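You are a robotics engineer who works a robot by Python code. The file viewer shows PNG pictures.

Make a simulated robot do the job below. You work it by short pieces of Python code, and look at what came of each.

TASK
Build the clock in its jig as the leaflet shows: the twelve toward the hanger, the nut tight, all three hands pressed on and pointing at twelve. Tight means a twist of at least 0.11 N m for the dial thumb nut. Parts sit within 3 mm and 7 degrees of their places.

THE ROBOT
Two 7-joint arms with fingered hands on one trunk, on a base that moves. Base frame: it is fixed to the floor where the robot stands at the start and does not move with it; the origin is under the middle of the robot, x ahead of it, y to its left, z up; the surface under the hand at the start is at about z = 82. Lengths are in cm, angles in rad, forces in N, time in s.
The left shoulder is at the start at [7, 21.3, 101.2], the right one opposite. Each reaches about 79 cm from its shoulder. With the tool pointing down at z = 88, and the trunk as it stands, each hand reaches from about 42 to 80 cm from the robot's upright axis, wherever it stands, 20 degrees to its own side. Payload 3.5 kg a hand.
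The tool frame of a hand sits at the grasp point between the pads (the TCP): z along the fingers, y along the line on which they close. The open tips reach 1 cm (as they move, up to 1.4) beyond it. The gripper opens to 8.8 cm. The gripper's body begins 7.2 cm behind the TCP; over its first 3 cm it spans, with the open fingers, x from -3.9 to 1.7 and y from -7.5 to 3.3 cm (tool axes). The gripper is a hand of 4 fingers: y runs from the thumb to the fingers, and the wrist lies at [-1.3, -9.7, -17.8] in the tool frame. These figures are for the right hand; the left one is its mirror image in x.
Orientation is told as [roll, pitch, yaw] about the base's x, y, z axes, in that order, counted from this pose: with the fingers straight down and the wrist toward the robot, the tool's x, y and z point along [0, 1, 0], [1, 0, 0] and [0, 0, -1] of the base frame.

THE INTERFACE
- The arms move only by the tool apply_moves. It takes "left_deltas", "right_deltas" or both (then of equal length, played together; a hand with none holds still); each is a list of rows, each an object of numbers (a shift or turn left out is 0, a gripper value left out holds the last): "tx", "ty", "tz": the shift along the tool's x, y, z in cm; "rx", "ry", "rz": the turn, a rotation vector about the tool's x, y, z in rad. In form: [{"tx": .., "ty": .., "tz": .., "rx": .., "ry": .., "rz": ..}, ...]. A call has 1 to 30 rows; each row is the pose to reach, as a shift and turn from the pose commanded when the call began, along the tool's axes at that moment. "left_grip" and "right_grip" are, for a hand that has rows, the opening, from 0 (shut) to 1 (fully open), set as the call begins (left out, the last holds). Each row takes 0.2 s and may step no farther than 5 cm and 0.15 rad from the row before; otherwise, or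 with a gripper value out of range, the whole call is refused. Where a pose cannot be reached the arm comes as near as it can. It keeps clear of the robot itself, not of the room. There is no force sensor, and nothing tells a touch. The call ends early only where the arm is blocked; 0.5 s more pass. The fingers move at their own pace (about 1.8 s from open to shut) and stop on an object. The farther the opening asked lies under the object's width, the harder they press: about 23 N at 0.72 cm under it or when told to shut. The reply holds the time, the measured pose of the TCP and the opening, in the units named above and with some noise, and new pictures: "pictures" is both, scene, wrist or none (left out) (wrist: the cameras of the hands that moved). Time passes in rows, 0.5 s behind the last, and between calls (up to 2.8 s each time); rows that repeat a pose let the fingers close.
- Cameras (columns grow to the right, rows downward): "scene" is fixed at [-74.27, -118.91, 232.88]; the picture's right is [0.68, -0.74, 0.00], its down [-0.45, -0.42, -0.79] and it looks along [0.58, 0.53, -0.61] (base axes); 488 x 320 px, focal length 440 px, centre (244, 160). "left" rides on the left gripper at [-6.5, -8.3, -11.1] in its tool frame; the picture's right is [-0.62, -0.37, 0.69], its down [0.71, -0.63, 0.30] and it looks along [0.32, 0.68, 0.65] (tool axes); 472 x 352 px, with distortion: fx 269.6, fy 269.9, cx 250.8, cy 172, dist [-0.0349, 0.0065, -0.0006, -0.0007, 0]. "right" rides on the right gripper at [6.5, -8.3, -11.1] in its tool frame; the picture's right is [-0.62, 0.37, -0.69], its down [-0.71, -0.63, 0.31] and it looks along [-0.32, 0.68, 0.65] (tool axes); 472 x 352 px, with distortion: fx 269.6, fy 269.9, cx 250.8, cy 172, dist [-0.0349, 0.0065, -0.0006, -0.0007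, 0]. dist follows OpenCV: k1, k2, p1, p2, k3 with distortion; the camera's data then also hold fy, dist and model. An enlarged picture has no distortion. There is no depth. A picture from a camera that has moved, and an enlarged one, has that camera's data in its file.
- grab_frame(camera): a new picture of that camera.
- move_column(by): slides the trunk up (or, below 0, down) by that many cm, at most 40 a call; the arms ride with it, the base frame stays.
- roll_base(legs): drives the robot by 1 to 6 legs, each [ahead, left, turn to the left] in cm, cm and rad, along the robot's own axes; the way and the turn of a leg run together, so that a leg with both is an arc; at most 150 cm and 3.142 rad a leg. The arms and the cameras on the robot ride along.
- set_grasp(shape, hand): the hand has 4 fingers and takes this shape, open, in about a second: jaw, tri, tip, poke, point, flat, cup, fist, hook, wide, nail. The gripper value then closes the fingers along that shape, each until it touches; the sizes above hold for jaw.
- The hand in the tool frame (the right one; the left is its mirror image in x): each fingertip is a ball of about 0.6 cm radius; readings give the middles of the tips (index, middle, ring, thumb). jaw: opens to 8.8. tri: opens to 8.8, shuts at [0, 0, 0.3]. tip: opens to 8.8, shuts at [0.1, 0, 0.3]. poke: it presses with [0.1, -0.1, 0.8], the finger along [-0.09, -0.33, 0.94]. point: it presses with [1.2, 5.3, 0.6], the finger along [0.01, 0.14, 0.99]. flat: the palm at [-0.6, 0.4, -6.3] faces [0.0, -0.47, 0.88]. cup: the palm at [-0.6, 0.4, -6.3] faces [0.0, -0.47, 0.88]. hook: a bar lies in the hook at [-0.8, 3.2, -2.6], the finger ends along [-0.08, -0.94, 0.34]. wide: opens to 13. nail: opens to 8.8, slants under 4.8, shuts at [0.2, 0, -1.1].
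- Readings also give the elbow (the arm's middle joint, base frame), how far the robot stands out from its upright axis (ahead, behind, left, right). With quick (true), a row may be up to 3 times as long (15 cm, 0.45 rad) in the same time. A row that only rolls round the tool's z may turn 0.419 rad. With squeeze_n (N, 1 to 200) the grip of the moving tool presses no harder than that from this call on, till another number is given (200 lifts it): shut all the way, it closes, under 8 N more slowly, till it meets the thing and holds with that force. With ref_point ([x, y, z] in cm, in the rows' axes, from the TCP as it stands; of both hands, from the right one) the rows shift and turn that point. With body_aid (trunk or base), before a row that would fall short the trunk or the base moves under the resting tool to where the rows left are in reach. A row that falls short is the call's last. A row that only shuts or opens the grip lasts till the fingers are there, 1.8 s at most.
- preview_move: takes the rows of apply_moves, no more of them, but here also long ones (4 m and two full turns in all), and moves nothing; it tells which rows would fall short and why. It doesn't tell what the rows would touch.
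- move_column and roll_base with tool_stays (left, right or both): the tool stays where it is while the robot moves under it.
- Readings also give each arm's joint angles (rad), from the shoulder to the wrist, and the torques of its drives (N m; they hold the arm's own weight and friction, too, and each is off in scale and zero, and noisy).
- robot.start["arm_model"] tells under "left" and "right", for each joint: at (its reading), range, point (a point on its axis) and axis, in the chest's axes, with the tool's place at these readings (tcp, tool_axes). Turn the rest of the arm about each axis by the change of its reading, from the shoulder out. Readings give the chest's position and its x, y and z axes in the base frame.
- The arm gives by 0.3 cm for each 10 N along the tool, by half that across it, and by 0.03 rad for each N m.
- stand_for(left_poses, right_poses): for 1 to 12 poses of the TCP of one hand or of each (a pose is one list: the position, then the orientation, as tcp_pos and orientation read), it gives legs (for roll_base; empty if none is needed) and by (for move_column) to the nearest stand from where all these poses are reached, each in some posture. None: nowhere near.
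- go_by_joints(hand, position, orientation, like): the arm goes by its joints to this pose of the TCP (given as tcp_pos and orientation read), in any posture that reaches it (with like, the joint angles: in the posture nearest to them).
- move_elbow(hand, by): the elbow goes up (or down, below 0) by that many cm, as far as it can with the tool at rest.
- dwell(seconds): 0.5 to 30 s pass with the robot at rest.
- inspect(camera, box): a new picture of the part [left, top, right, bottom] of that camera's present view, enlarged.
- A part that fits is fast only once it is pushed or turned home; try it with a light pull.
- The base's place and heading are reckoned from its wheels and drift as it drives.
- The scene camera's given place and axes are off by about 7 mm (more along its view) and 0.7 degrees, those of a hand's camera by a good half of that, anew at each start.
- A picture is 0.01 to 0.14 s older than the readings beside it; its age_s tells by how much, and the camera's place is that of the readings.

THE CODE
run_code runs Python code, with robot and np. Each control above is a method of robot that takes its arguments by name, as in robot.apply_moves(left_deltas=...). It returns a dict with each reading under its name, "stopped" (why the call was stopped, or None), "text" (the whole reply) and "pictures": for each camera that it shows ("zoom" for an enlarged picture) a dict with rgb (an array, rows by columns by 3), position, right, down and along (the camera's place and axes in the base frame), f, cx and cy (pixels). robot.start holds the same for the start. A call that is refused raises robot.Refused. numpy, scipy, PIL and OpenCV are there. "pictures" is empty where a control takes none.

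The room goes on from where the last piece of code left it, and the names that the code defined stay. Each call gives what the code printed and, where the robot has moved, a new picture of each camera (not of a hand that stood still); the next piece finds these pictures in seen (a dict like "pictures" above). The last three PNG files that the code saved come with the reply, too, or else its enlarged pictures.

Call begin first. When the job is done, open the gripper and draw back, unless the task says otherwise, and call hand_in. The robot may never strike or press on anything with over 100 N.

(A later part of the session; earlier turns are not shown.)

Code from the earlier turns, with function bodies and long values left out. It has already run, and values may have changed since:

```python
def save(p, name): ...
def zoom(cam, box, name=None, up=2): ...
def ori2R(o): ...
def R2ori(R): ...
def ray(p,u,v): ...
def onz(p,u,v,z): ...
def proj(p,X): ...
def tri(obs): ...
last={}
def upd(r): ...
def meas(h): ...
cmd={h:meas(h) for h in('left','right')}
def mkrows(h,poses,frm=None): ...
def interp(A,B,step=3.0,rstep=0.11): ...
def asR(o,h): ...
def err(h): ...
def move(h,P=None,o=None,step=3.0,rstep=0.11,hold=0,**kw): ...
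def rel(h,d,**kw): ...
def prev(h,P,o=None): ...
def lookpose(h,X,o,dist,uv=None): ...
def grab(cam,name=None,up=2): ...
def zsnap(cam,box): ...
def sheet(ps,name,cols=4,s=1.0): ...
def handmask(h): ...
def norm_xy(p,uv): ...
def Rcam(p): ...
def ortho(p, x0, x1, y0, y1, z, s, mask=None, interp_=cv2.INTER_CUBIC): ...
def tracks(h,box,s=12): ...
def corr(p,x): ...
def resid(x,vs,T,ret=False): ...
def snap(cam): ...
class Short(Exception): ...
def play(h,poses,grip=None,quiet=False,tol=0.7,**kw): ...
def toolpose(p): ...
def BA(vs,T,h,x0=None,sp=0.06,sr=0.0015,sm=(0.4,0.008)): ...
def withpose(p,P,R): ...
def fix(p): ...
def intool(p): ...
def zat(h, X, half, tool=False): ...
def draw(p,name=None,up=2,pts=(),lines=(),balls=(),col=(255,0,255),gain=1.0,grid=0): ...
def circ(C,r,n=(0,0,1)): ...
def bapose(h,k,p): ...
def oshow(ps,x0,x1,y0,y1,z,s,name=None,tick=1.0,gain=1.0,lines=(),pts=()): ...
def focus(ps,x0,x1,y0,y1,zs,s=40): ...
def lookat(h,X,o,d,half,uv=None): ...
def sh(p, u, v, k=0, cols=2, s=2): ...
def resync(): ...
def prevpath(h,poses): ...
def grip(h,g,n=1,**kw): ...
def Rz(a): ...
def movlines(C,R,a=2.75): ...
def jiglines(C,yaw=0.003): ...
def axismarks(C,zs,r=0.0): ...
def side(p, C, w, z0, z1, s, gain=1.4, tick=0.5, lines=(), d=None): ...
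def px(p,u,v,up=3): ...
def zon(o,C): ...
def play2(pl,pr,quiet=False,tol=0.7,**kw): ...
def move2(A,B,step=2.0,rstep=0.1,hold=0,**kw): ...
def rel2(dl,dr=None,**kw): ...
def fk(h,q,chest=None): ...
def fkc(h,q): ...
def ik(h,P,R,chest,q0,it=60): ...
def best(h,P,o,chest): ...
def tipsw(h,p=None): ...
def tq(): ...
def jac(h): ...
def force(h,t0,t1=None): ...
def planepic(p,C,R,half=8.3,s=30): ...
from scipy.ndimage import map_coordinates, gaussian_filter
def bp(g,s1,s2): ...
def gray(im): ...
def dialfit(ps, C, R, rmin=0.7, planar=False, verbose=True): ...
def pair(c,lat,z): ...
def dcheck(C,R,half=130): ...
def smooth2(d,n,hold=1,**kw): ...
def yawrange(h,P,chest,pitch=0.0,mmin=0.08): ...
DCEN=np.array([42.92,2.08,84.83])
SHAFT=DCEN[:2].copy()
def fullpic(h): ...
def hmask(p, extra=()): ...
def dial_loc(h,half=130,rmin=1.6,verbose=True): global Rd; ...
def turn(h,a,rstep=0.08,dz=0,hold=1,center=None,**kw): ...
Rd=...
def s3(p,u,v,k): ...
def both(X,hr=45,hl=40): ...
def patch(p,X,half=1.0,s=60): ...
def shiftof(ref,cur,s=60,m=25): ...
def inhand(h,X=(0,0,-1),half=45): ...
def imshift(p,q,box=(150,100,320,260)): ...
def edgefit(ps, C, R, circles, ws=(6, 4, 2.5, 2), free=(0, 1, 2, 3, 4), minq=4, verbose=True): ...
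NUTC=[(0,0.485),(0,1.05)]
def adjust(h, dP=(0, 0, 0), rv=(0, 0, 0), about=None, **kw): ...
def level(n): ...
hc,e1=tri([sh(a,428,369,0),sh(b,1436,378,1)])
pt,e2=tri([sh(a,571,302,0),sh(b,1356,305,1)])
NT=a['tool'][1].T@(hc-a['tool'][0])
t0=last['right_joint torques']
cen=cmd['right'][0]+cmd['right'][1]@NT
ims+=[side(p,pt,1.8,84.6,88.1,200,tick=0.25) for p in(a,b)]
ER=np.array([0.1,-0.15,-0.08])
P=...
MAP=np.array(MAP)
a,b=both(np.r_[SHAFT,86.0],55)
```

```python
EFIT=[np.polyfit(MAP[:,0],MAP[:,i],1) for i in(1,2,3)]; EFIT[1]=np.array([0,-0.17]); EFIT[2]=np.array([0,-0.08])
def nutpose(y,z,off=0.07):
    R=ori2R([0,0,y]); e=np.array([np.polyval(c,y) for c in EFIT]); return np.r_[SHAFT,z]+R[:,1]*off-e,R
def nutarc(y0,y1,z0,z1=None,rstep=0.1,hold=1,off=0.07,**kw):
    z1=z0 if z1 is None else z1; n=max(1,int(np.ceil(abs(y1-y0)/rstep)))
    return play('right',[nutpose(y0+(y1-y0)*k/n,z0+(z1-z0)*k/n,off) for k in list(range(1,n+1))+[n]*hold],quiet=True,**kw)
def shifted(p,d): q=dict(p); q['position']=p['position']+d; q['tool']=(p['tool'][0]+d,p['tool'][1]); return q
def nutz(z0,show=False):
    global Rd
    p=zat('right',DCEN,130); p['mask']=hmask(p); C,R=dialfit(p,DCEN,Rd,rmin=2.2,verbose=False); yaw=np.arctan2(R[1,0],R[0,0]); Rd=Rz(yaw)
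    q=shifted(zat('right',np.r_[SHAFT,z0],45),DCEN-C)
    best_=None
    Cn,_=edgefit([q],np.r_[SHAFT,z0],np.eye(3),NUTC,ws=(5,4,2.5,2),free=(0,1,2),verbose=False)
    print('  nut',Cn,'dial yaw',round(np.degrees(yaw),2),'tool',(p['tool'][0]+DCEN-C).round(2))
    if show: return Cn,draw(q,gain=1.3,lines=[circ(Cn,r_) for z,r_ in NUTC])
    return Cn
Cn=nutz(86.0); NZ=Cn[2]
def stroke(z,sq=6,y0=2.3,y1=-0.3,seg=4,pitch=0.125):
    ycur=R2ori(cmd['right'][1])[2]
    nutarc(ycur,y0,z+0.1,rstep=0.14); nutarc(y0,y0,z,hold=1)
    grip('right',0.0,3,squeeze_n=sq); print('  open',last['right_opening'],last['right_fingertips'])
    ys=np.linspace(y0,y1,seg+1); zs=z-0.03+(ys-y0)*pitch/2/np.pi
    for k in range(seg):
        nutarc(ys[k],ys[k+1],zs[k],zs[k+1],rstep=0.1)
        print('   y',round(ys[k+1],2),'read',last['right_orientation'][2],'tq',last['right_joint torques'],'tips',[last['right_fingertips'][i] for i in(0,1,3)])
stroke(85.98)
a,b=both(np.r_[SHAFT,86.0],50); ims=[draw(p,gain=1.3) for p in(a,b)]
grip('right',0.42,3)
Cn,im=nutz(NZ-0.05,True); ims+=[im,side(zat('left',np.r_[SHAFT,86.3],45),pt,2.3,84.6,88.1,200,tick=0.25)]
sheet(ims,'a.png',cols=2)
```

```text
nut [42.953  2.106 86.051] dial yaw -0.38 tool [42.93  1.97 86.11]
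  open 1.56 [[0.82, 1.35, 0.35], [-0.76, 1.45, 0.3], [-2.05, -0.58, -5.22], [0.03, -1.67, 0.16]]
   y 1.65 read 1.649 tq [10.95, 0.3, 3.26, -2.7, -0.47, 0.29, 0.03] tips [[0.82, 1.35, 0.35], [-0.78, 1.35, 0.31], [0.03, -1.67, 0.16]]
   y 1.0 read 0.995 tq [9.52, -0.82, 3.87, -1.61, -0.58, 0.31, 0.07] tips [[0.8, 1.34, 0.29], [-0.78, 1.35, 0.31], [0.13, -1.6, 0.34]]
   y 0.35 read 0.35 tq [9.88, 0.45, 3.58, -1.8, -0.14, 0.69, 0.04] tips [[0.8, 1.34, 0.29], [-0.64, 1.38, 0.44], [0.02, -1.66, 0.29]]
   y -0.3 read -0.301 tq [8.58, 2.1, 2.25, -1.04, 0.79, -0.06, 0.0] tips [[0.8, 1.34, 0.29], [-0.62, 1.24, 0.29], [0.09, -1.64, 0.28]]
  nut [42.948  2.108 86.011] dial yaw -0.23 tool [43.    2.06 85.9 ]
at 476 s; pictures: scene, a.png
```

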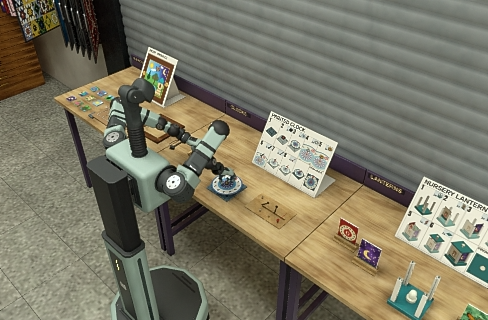

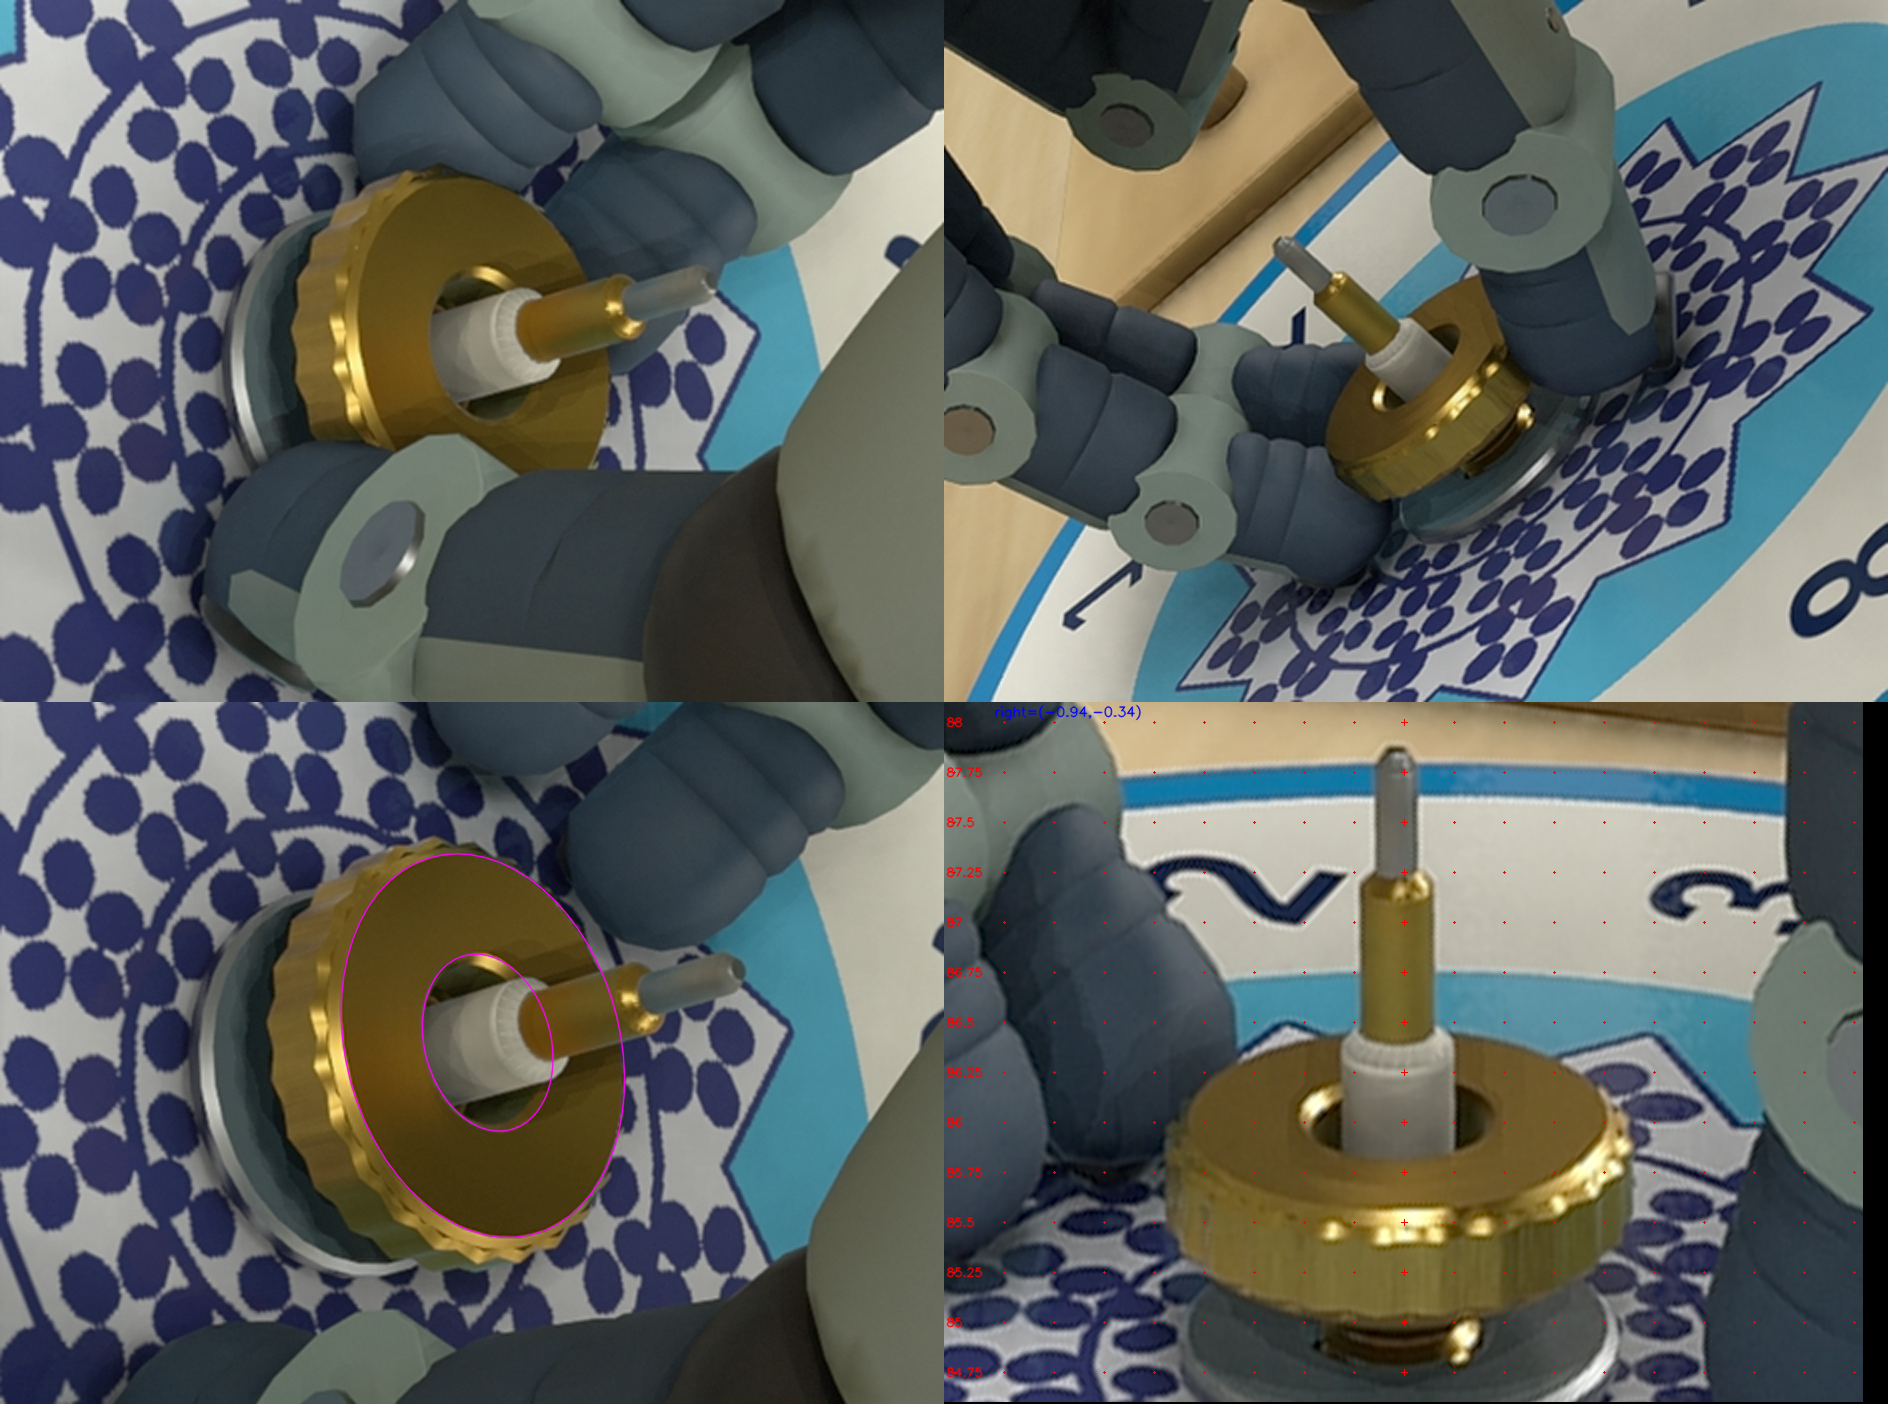

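```python
SHAFT=np.array([42.95,2.105]); NZ=86.011
def stroke(z,sq=6,y0=2.3,y1=-0.3,seg=4,drop=0.04):
    ycur=R2ori(cmd['right'][1])[2]
    nutarc(ycur,y0,z+0.1,rstep=0.14); nutarc(y0,y0,z,hold=1)
    grip('right',0.0,3,squeeze_n=sq); log=[]
    ys=np.linspace(y0,y1,seg+1); zs=np.linspace(z,z-drop,seg+1)
    for k in range(seg):
        nutarc(ys[k],ys[k+1],zs[k],zs[k+1],rstep=0.1); log.append((last['right_joint torques'][6],last['right_fingertips'][3][0]))
    print('  open',last['right_opening'],'J7, thumb x',log)
for s_ in range(3):
    stroke(86.0); grip('right',0.42,3)
    Cn,im=nutz(NZ-0.04,True); d=NZ-Cn[2]; NZ=Cn[2]
    if d<0.02 or abs(np.degrees(np.arctan2(Rd[1,0],Rd[0,0])))>2: break
sheet([im,side(zat('left',np.r_[SHAFT,86.3],45),pt,2.3,84.6,88.1,200,tick=0.25)],'a.png',cols=2)
```

```text
open 1.75 J7, thumb x [(0.09, 0.03), (-0.01, 0.03), (0.06, 0.03), (0.02, 0.03)]
  nut [42.98   2.085 85.951] dial yaw -0.51 tool [43.05  2.1  85.99]
  open 1.51 J7, thumb x [(0.05, 0.02), (0.02, 0.01), (-0.02, 0.01), (0.1, -0.05)]
  nut [42.982  2.086 85.928] dial yaw -0.42 tool [42.98  2.13 85.96]
  open 1.62 J7, thumb x [(0.1, 0.06), (0.04, 0.16), (-0.05, 0.01), (0.16, 0.01)]
  nut [42.989  2.082 85.872] dial yaw 0.66 tool [43.11  2.08 86.  ]
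at 524 s; pictures: scene, a.png
```

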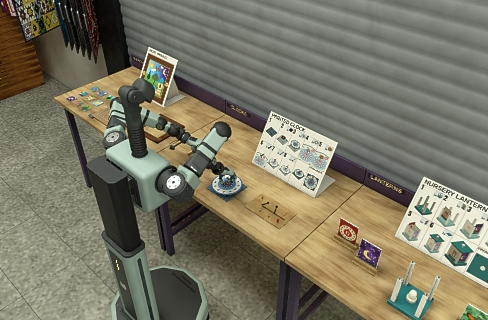

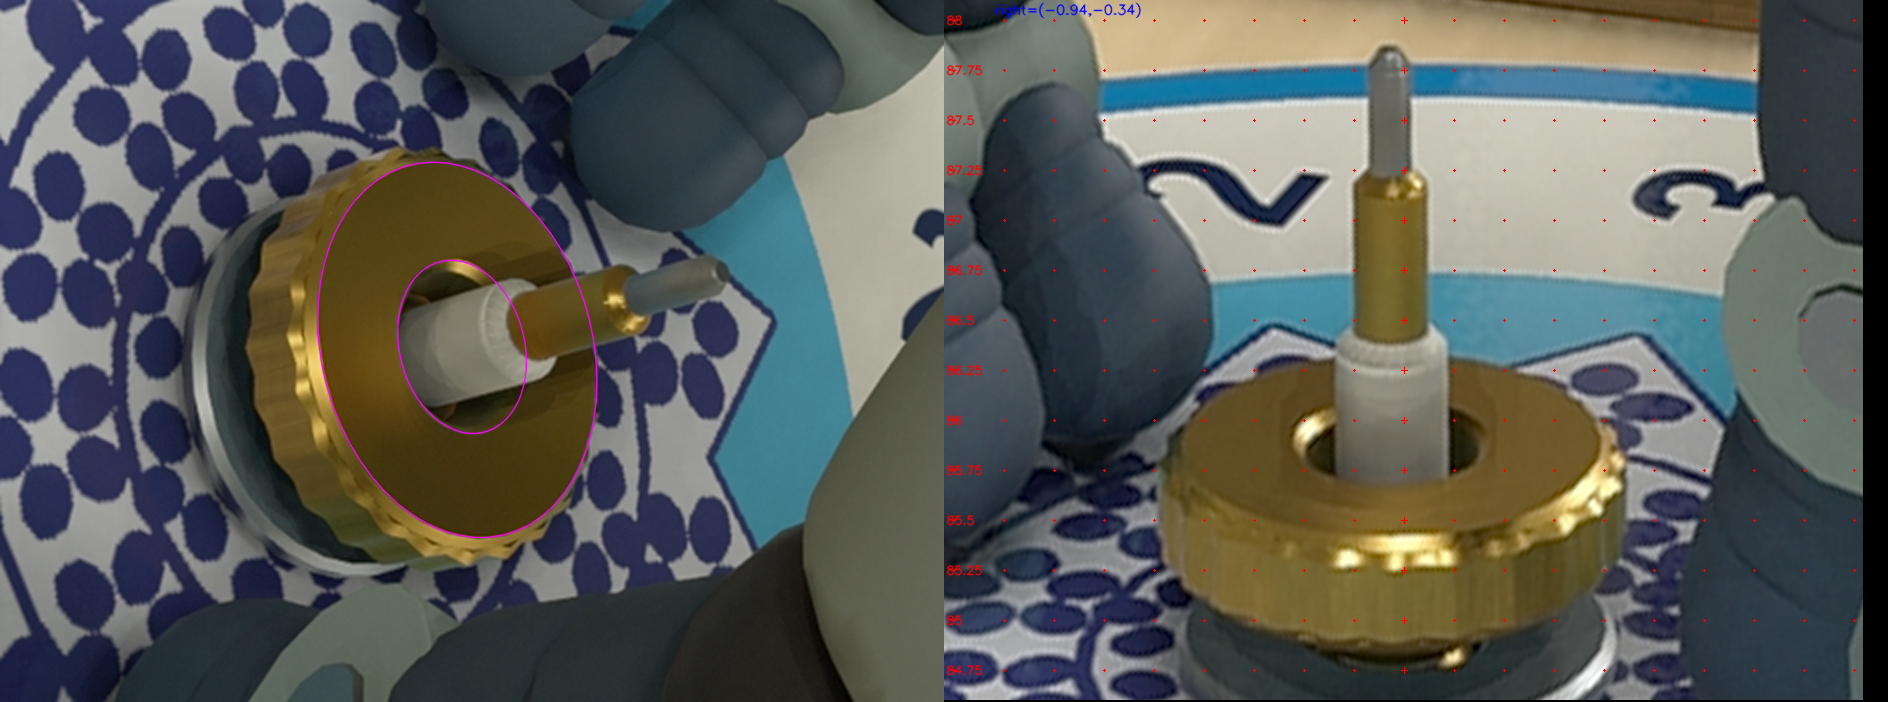

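```python
PITCH=-0.03; SHAFT=np.array([42.95,2.09])
def nutpose(y,z,off=0.07):
    R=ori2R([0,PITCH,y]); e=np.array([np.polyval(c,y) for c in EFIT]); return np.r_[SHAFT,z]+R[:,1]*off-e,R
for s_ in range(3):
    stroke(86.02); grip('right',0.42,3)
    Cn,im=nutz(NZ-0.045,True); d=NZ-Cn[2]; NZ=Cn[2]
    if d<0.02 or abs(np.degrees(np.arctan2(Rd[1,0],Rd[0,0])))>2: break
sheet([im,side(zat('left',np.r_[SHAFT,86.0],45),pt,2.3,84.2,87.7,200,tick=0.25)],'a.png',cols=2)
```

```text
open 1.58 J7, thumb x [(0.0, -0.03), (0.04, 0.11), (0.02, -0.15), (0.07, 0.03)]
  nut [42.995  2.077 85.831] dial yaw 0.94 tool [42.98  2.08 85.96]
  open 1.59 J7, thumb x [(0.03, 0.17), (0.07, 0.04), (0.06, -0.05), (-0.03, -0.06)]
  nut [42.993  2.076 85.791] dial yaw 0.35 tool [43.05  2.12 85.99]
  open 1.64 J7, thumb x [(0.08, 0.02), (0.0, 0.1), (0.03, -0.05), (0.05, -0.05)]
  nut [42.947  2.106 85.769] dial yaw 0.6 tool [43.04  2.02 86.02]
at 573 s; pictures: scene, a.png
```

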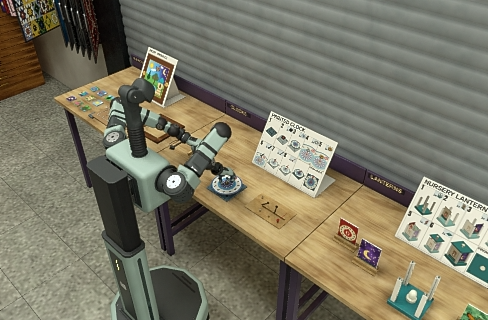

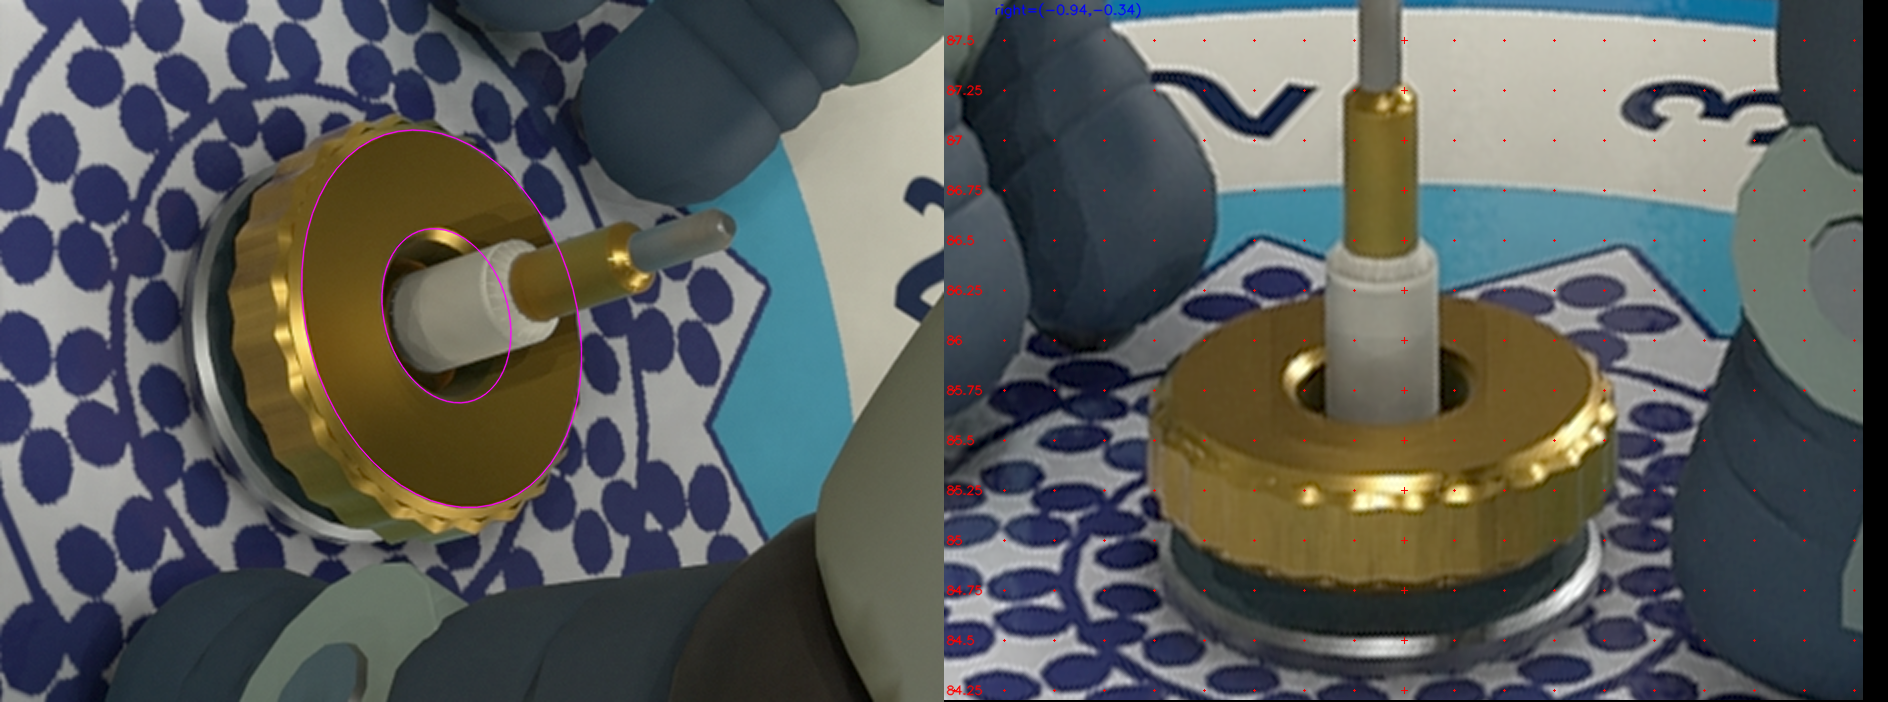

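```python
def knurl(zt,ret=False):
    # phase (rad of nut rotation, modulo one tooth) of the knurl in the tool frame
    p=inhand('right',(0,-0.07,0.2),45); Rt=cmd['right'][1].T; P,_=meas('right')
    C,_=edgefit([p],KC[0],Rt,NUTC,ws=(8,5,3,2),free=(0,1,2),verbose=False); KC[0]=C
    Rl=cmd['right'][1].T@Rz(R2ori(cmd['right'][1])[2]); t=np.radians(np.arange(95,175,0.5)); G=gaussian_filter(gray(p['rgb']),0.7); out=[]
    for r_,z in ((1.12,-0.52),(1.11,-0.09)):
        s=0
        for dr in(-0.02,0,0.02):
            uv=proj(p,C+np.stack([(r_+dr)*np.cos(t),(r_+dr)*np.sin(t),z+0*t],1)@Rl.T); s=s+map_coordinates(G,[uv[:,1],uv[:,0]],order=1)
        s=s-gaussian_filter(s,15); c=(s*np.hanning(len(t))*np.exp(24j*t)).sum(); out+=[round(np.degrees(np.angle(c))/24,2),round(abs(c)/len(t),1)]
    return (out,C,p) if ret else out
KC=[np.array([0,-0.07,0.25])]
def dialyaw():
    global Rd
    p=zat('right',DCEN,130); p['mask']=hmask(p); C,R=dialfit(p,DCEN,Rd,rmin=2.4,verbose=False); yaw=np.arctan2(R[1,0],R[0,0]); Rd=Rz(yaw)
    return round(np.degrees(yaw),2),(p['tool'][0]+DCEN-C).round(2)
nutarc(-0.3,2.3,86.1,rstep=0.14); nutarc(2.3,2.3,85.98); grip('right',0.0,3,squeeze_n=6)
y=2.3; o,C,p=knurl(NZ,True); print(o,C); ims=[draw(p,up=1)]
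for k in range(13):
    nutarc(y,y-0.2,85.97,rstep=0.1); y-=0.2; o,C,p=knurl(NZ,True); ims.append(draw(p,up=1))
    print(round(y,2),o,C.round(2),'J7',last['right_joint torques'][6],'tips x',[last['right_fingertips'][i][0] for i in(0,1,3)],dialyaw() if k%3==0 else '')
sheet(ims[::2]+[ims[-1]],'a.png',cols=4)
```

```text
[np.float64(1.31), np.float64(5.9), np.float64(-2.12), np.float64(12.9)] [-0.123  0.013  0.268]
2.1 [np.float64(-6.51), np.float64(8.5), np.float64(6.47), np.float64(0.9)] [-0.06  0.07  0.28] J7 0.04 tips x [0.85, -0.69, -0.04] (np.float64(0.61), array([42.93,  2.13, 86.  ]))
1.9 [np.float64(-5.67), np.float64(9.7), np.float64(-1.12), np.float64(10.9)] [-0.03  0.01  0.26] J7 0.07 tips x [0.8, -0.69, -0.04] 
1.7 [np.float64(-5.35), np.float64(10.4), np.float64(-0.85), np.float64(19.9)] [-0.02  0.04  0.23] J7 0.02 tips x [0.77, -0.69, -0.04] 
1.5 [np.float64(-4.63), np.float64(11.3), np.float64(-0.22), np.float64(26.8)] [-0.02  0.02  0.24] J7 -0.04 tips x [0.77, -0.69, -0.04] (np.float64(0.71), array([42.95,  2.15, 85.98]))
1.3 [np.float64(-6.62), np.float64(11.8), np.float64(-3.26), np.float64(8.4)] [0.02 0.03 0.28] J7 -0.01 tips x [0.65, -0.72, 0.17] 
1.1 [np.float64(-5.19), np.float64(11.1), np.float64(-1.84), np.float64(3.8)] [0.02 0.   0.25] J7 0.07 tips x [0.65, -0.72, 0.12] 
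0.9 [np.float64(-3.68), np.float64(12.1), np.float64(-5.11), np.float64(2.2)] [-0.02 -0.01  0.25] J7 0.06 tips x [0.65, -0.72, 0.11] (np.float64(0.45), array([42.97,  2.15, 85.98]))
0.7 [np.float64(-3.1), np.float64(11.0), np.float64(-5.48), np.float64(8.4)] [-0.02 -0.01  0.24] J7 0.08 tips x [0.65, -0.72, 0.05] 
0.5 [np.float64(-2.59), np.float64(10.2), np.float64(-5.22), np.float64(12.9)] [-0.02 -0.06  0.27] J7 0.1 tips x [0.65, -0.77, 0.0] 
0.3 [np.float64(0.29), np.float64(9.2), np.float64(-2.16), np.float64(12.8)] [ 0.01 -0.05  0.31] J7 0.0 tips x [0.76, -0.77, 0.0] (np.float64(0.83), array([43.03,  2.11, 86.03]))
0.1 [np.float64(-0.64), np.float64(9.5), np.float64(-2.35), np.float64(8.1)] [ 0.04 -0.05  0.26] J7 0.01 tips x [0.76, -0.72, 0.09] 
-0.1 [np.float64(-0.63), np.float64(8.3), np.float64(-0.08), np.float64(6.8)] [ 0.01 -0.06  0.24] J7 -0.01 tips x [0.73, -0.72, 0.04] 
-0.3 [np.float64(1.33), np.float64(9.4), np.float64(4.11), np.float64(7.9)] [-0.01 -0.05  0.28] J7 0.02 tips x [0.73, -0.77, 0.04] (np.float64(0.84), array([43.  ,  2.08, 86.01]))
at 592 s; pictures: scene, right, a.png
```

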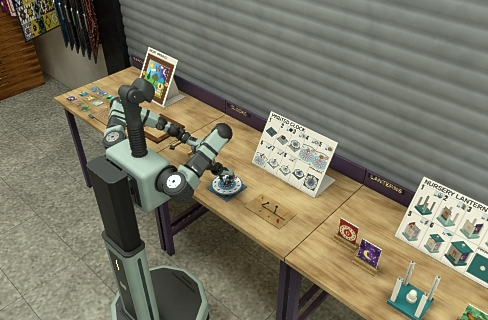

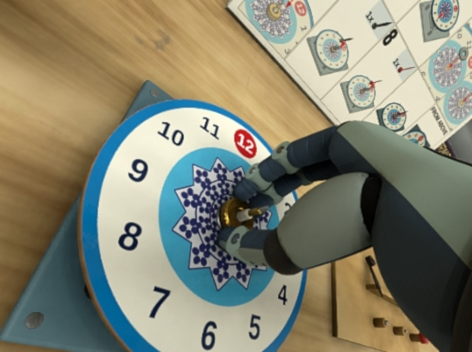

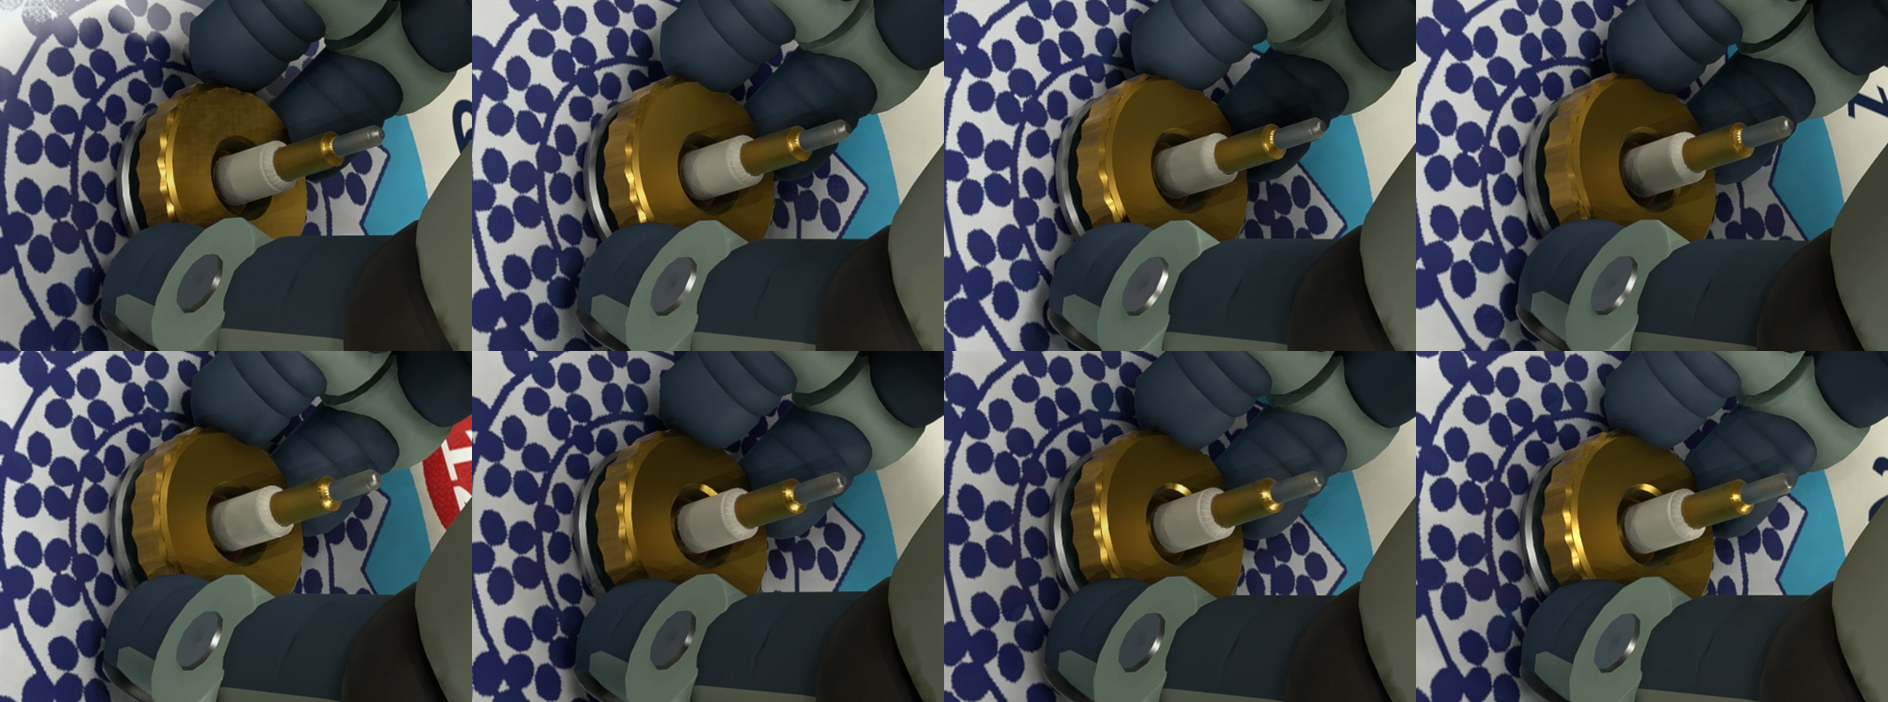

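```python
def wrap15(x): return (x+7.5)%15-7.5
def monstroke(z,sq,y0=2.3,y1=-0.3,dy=0.1,thr=3.0):
    ycur=R2ori(cmd['right'][1])[2]
    nutarc(ycur,y0,z+0.12,rstep=0.14); nutarc(y0,y0,z); grip('right',0.0,3,squeeze_n=sq)
    y=y0; KC[0]=np.array([0,0,0.27]); o,C,p=knurl(NZ,True); ph=o[0]; sl=[]; tq=[]
    while y>y1+1e-6:
        nutarc(y,y-dy,z-0.01,rstep=0.1,hold=0); y-=dy; o,C,p=knurl(NZ,True); d=wrap15(o[0]-ph-1.5)+1.5; ph=o[0]; sl.append(round(float(d),1)); tq.append(last['right_joint torques'][6])
        if len(sl)>=3 and min(sl[-2:])>thr: break
    print('y',round(y,2),'slip',sl,'\n J7',tq,'\n tips',[last['right_fingertips'][i] for i in(0,1,3)],dialyaw()); return y,p
grip('right',0.42,3); Cn,im=nutz(85.73,True); NZ=Cn[2]
y,p=monstroke(85.96,6)
if y<-0.25:
    grip('right',0.42,3); Cn,im=nutz(NZ-0.04,True); NZ=Cn[2]
sheet([draw(p,gain=1.3),side(zat('left',np.r_[SHAFT,86.0],45),pt,2.3,84.2,87.7,200,tick=0.25)],'a.png',cols=2)
```

```text
nut [42.953  2.1   85.737] dial yaw 0.8 tool [43.04  2.09 85.95]
y -0.3 slip [3.9, -1.2, -0.1, -2.1, 2.5, 0.8, -1.7, -0.0, -0.2, 0.1, 0.2, 1.1, 0.7, -1.2, -0.8, 0.8, 0.8, -0.2, 0.0, 0.7, -0.1, -0.4, -2.6, 1.1, 0.7, -0.3] 
 J7 [0.02, 0.08, 0.03, 0.12, 0.05, 0.06, 0.08, 0.1, 0.05, 0.1, 0.03, 0.09, 0.13, 0.08, 0.16, 0.12, 0.17, 0.15, 0.13, 0.17, 0.17, 0.14, 0.06, 0.06, 0.06, -0.06] 
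 tips [[0.69, 1.46, 0.35], [-0.8, 1.26, 0.29], [0.0, -1.48, 0.29]] (np.float64(0.35), array([43.01,  2.07, 85.95]))
  nut [43.008  2.051 85.681] dial yaw 0.3 tool [43.    2.03 85.98]
at 622 s; pictures: scene, right, a.png
```

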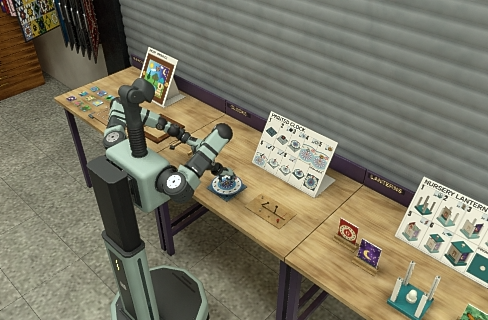

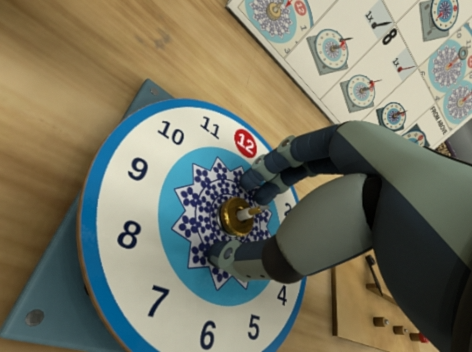

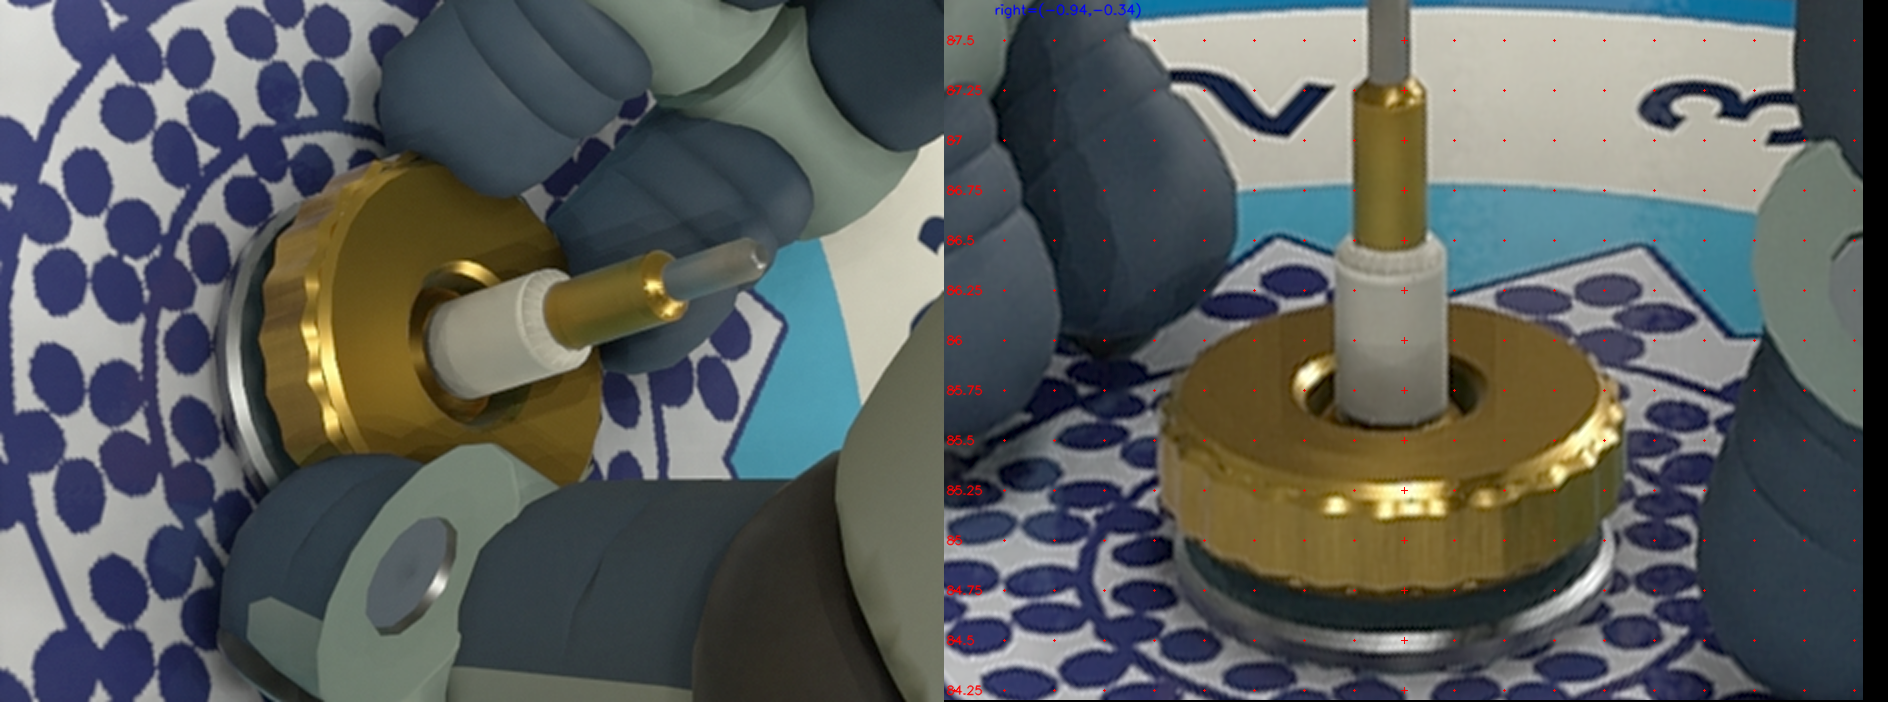

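```python
y,p=monstroke(85.93,6)
if y<-0.25:
    grip('right',0.42,3); Cn,im=nutz(NZ-0.04,True); NZ=Cn[2]
sheet([draw(p,gain=1.3),side(zat('left',np.r_[SHAFT,86.0],45),pt,2.3,84.2,87.7,200,tick=0.25)],'a.png',cols=2)
```

```text
y 1.7 slip [5.3, 0.7, 0.2, 0.4, 4.9, 5.1] 
 J7 [0.04, 0.05, 0.06, 0.07, 0.03, 0.05] 
 tips [[0.74, 1.21, 0.41], [-0.83, 1.21, 0.26], [-0.02, -1.52, 0.17]] (np.float64(0.04), array([42.92,  2.18, 85.9 ]))
at 633 s; pictures: scene, right, a.png
```

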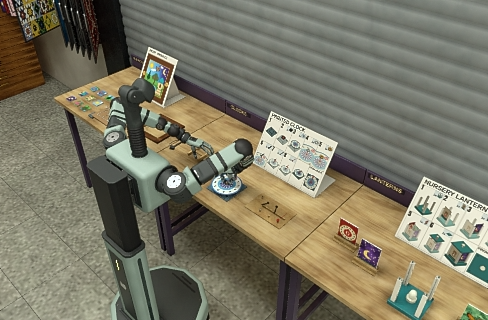

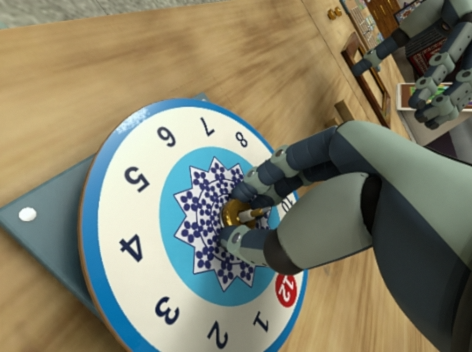

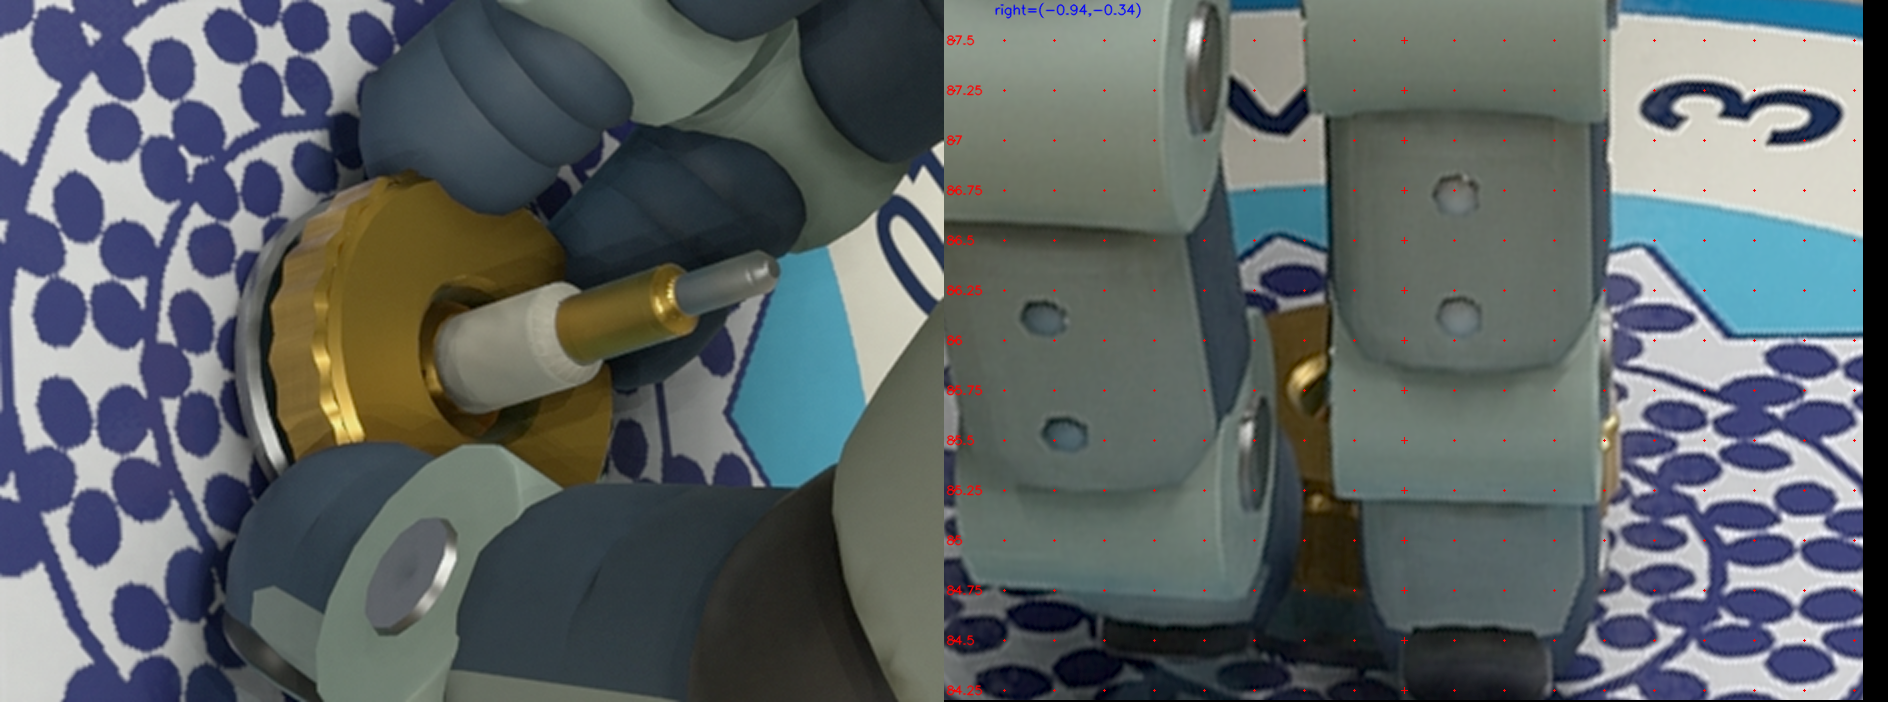

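```python
def tavg(n=16,h='right'):
    T=[]
    for i in range(n):
        upd(robot.dwell(seconds=0.5)); T.append(last[h+'_joint torques'])
    T=np.array(T); return T.mean(0),T.std(0),T
m,s_,T=tavg(); print(m,s_); print(T[:,6]); print('axes z',fk('right',last['right_joint angles'])[3][:,2])
o,C,p=knurl(NZ,True); ph=o[0]
for k in range(4):
    nutarc(y,y-0.08,85.92,rstep=0.1,hold=0); y-=0.08; o,C,p=knurl(NZ,True); d=wrap15(o[0]-ph-1.5)+1.5; ph=o[0]
    m,s_,T=tavg(6); print(round(y,2),'slip',round(d,1),C.round(2),m[4:],[last['right_fingertips'][i] for i in(0,1,3)])
print(dialyaw())
```

```text
[10.919 -0.011  3.465 -2.94  -0.479  0.039  0.001] [0.102 0.145 0.071 0.065 0.024 0.043 0.014]
[-0.02 -0.01  0.02  0.01  0.01 -0.03 -0.01  0.01  0.02  0.01  0.01  0.   -0.01  0.01 -0.01  0.  ]
axes z [ 0.002 -0.913  0.381  0.52  -0.31  -0.621 -0.778]
1.62 slip 4.3 [-0.11 -0.1   0.16] [-0.445 -0.098  0.038] [[0.79, 1.11, 0.27], [-0.71, 1.2, 0.38], [-0.02, -1.52, 0.17]]
1.54 slip 3.8 [-0.09 -0.14  0.14] [-0.765  0.21   0.027] [[0.79, 1.11, 0.27], [-0.74, 1.27, 0.16], [-0.02, -1.52, 0.17]]
1.46 slip 3.4 [-0.12 -0.08  0.18] [-0.522  0.512 -0.028] [[0.79, 1.11, 0.27], [-0.74, 1.27, 0.16], [-0.02, -1.52, 0.17]]
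1.38 slip 2.8 [-0.09 -0.11  0.16] [-0.78   0.288  0.022] [[0.79, 1.11, 0.27], [-0.7, 1.18, 0.21], [-0.02, -1.52, 0.17]]
(np.float64(-0.09), array([42.97,  2.23, 85.87]))
at 656 s; pictures: scene, right, 882_zoom.png, 890_zoom.png, 897_zoom.png
```

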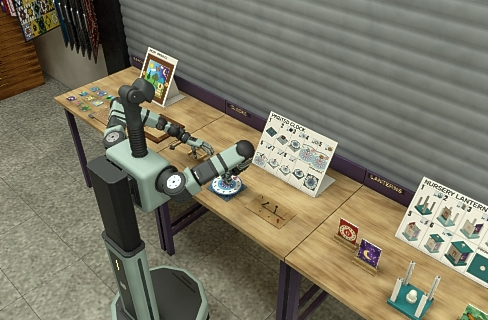

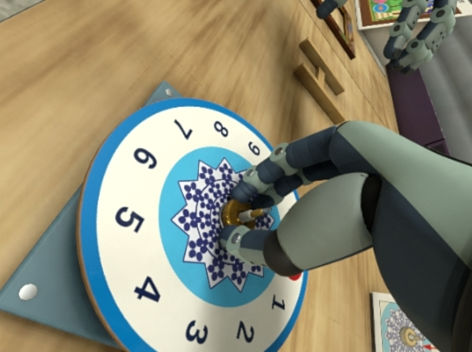

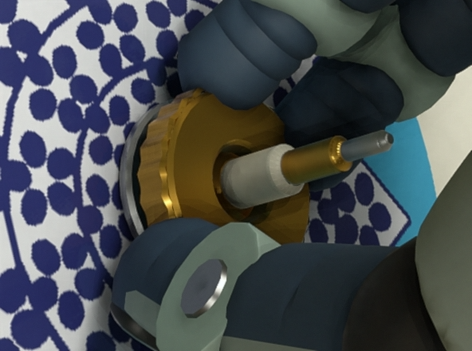

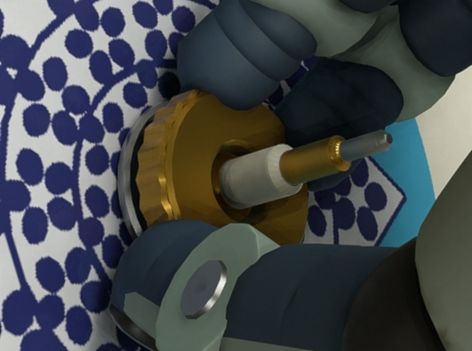

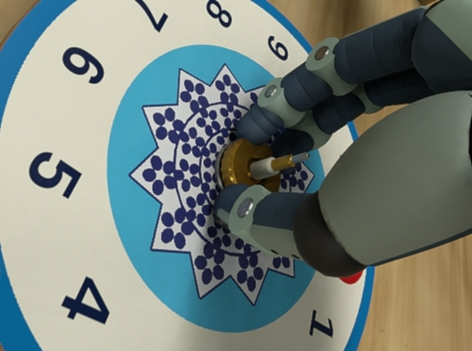

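```python
grip('right',0.42,3)
YS=np.round(np.arange(1.7,0.19,-0.1),2); ZT=85.91
def logstroke(sq=None,z=ZT):
    ycur=R2ori(cmd['right'][1])[2]
    nutarc(ycur,1.9,z+0.15,rstep=0.14); nutarc(1.9,1.8,z+0.15,z,hold=1)
    if sq: grip('right',0.0,4,squeeze_n=sq); upd(robot.dwell(seconds=1))
    y=1.8; KC[0]=np.array([-0.03,-0.03,0.2]); out=[]; sl=[]
    if sq: ph=knurl(NZ)[0]
    for yy in YS:
        nutarc(y,yy,z,rstep=0.1,hold=0); y=yy; m=tavg(2)[0]; out.append((m,jac('right'),np.array(last['right_joint angles'])))
        if sq: o=knurl(NZ); sl.append(round(float(wrap15(o[0]-ph-2.5)+2.5),1)); ph=o[0]
    if sq: print('slip per 5.7 deg',sl,'nut turned about',round(len(sl)*5.73-sum(sl),1),[last['right_fingertips'][i] for i in(0,1,3)],dialyaw())
    return out
def twist(A,B):
    W=[]
    for (m0,J,q0),(m1,_,q1) in zip(A,B):
        sg=np.array([0.35,0.35,0.2,0.2,0.1,0.1,0.03]); w=np.linalg.lstsq(J.T/sg[:,None],(m1-m0)/sg,rcond=None)[0]
        # the same with the tilting moments held near zero
        Jp=np.vstack([J.T/sg[:,None],np.diag([0,0,0,1/0.04,1/0.04,0])]); w2=np.linalg.lstsq(Jp,np.r_[(m1-m0)/sg,np.zeros(6)],rcond=None)[0]
        W.append(np.r_[w2,w[5],np.abs(q1-q0).max()])
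    W=np.array(W); print(W.round(3)); print('mean twist',W[3:,5].mean().round(3),'+-',(W[3:,5].std()/np.sqrt(len(W)-3)).round(3),' free fit',W[3:,6].mean().round(3)); return W
B0=logstroke(None)
B10=logstroke(10); W=twist(B0,B10)
a,b=both(np.r_[SHAFT,86.0],50); sheet([draw(p,gain=1.3) for p in(a,b)],'a.png',cols=2)
grip('right',0.42,3); Cn=nutz(85.67)
```

```text
slip per 5.7 deg [5.3, 4.0, 5.1, -0.6, -0.2, -0.5, 3.0, 5.6, -3.1, 4.4, -3.3, 0.8, 4.3, 4.9, 2.4, 6.5] nut turned about 53.1 [[0.63, 1.04, 0.25], [-0.67, 1.34, 0.28], [0.07, -1.54, 0.32]] (np.float64(-1.12), array([43.05,  2.46, 85.92]))
[[-1.699 -1.848  0.103 -0.001  0.005 -0.037  0.093  0.01 ]
 [ 2.218 -1.521  0.36  -0.     0.006 -0.007  0.138  0.012]
 [ 1.524 -1.487  2.129  0.005  0.007 -0.039  0.103  0.021]
 [ 1.693 -1.303  1.286 -0.006  0.007 -0.011  0.107  0.018]
 [-0.082 -0.94   1.744  0.013 -0.004  0.004 -0.021  0.021]
 [ 0.931 -2.05   1.054  0.002 -0.003  0.015 -0.017  0.021]
 [-0.008 -2.121  2.055  0.004  0.006 -0.052  0.053  0.007]
 [-0.429 -2.811 -0.708 -0.     0.002 -0.068 -0.051  0.003]
 [ 0.307 -1.707 -1.033 -0.003 -0.001 -0.067 -0.106  0.012]
 [-0.132 -2.323 -0.473  0.008 -0.006 -0.047  0.014  0.01 ]
 [-1.675 -2.675  1.358 -0.007  0.001 -0.122 -0.245  0.007]
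 [ 0.762 -1.498 -1.078  0.001  0.001 -0.075 -0.056  0.009]
 [-0.333 -2.756 -0.061 -0.002  0.001 -0.118 -0.185  0.017]
 [ 0.168 -2.1   -0.991  0.005  0.    -0.113  0.093  0.016]
 [ 1.232 -4.778 -1.349 -0.002 -0.002 -0.042 -0.131  0.014]
 [ 0.465 -6.5   -1.178  0.012 -0.001  0.029  0.589  0.01 ]]
mean twist -0.051 +- 0.013  free fit 0.003
  nut [43.014  2.066 85.679] dial yaw -1.07 tool [43.09  2.11 85.93]
at 724 s; pictures: scene, right, a.png
```

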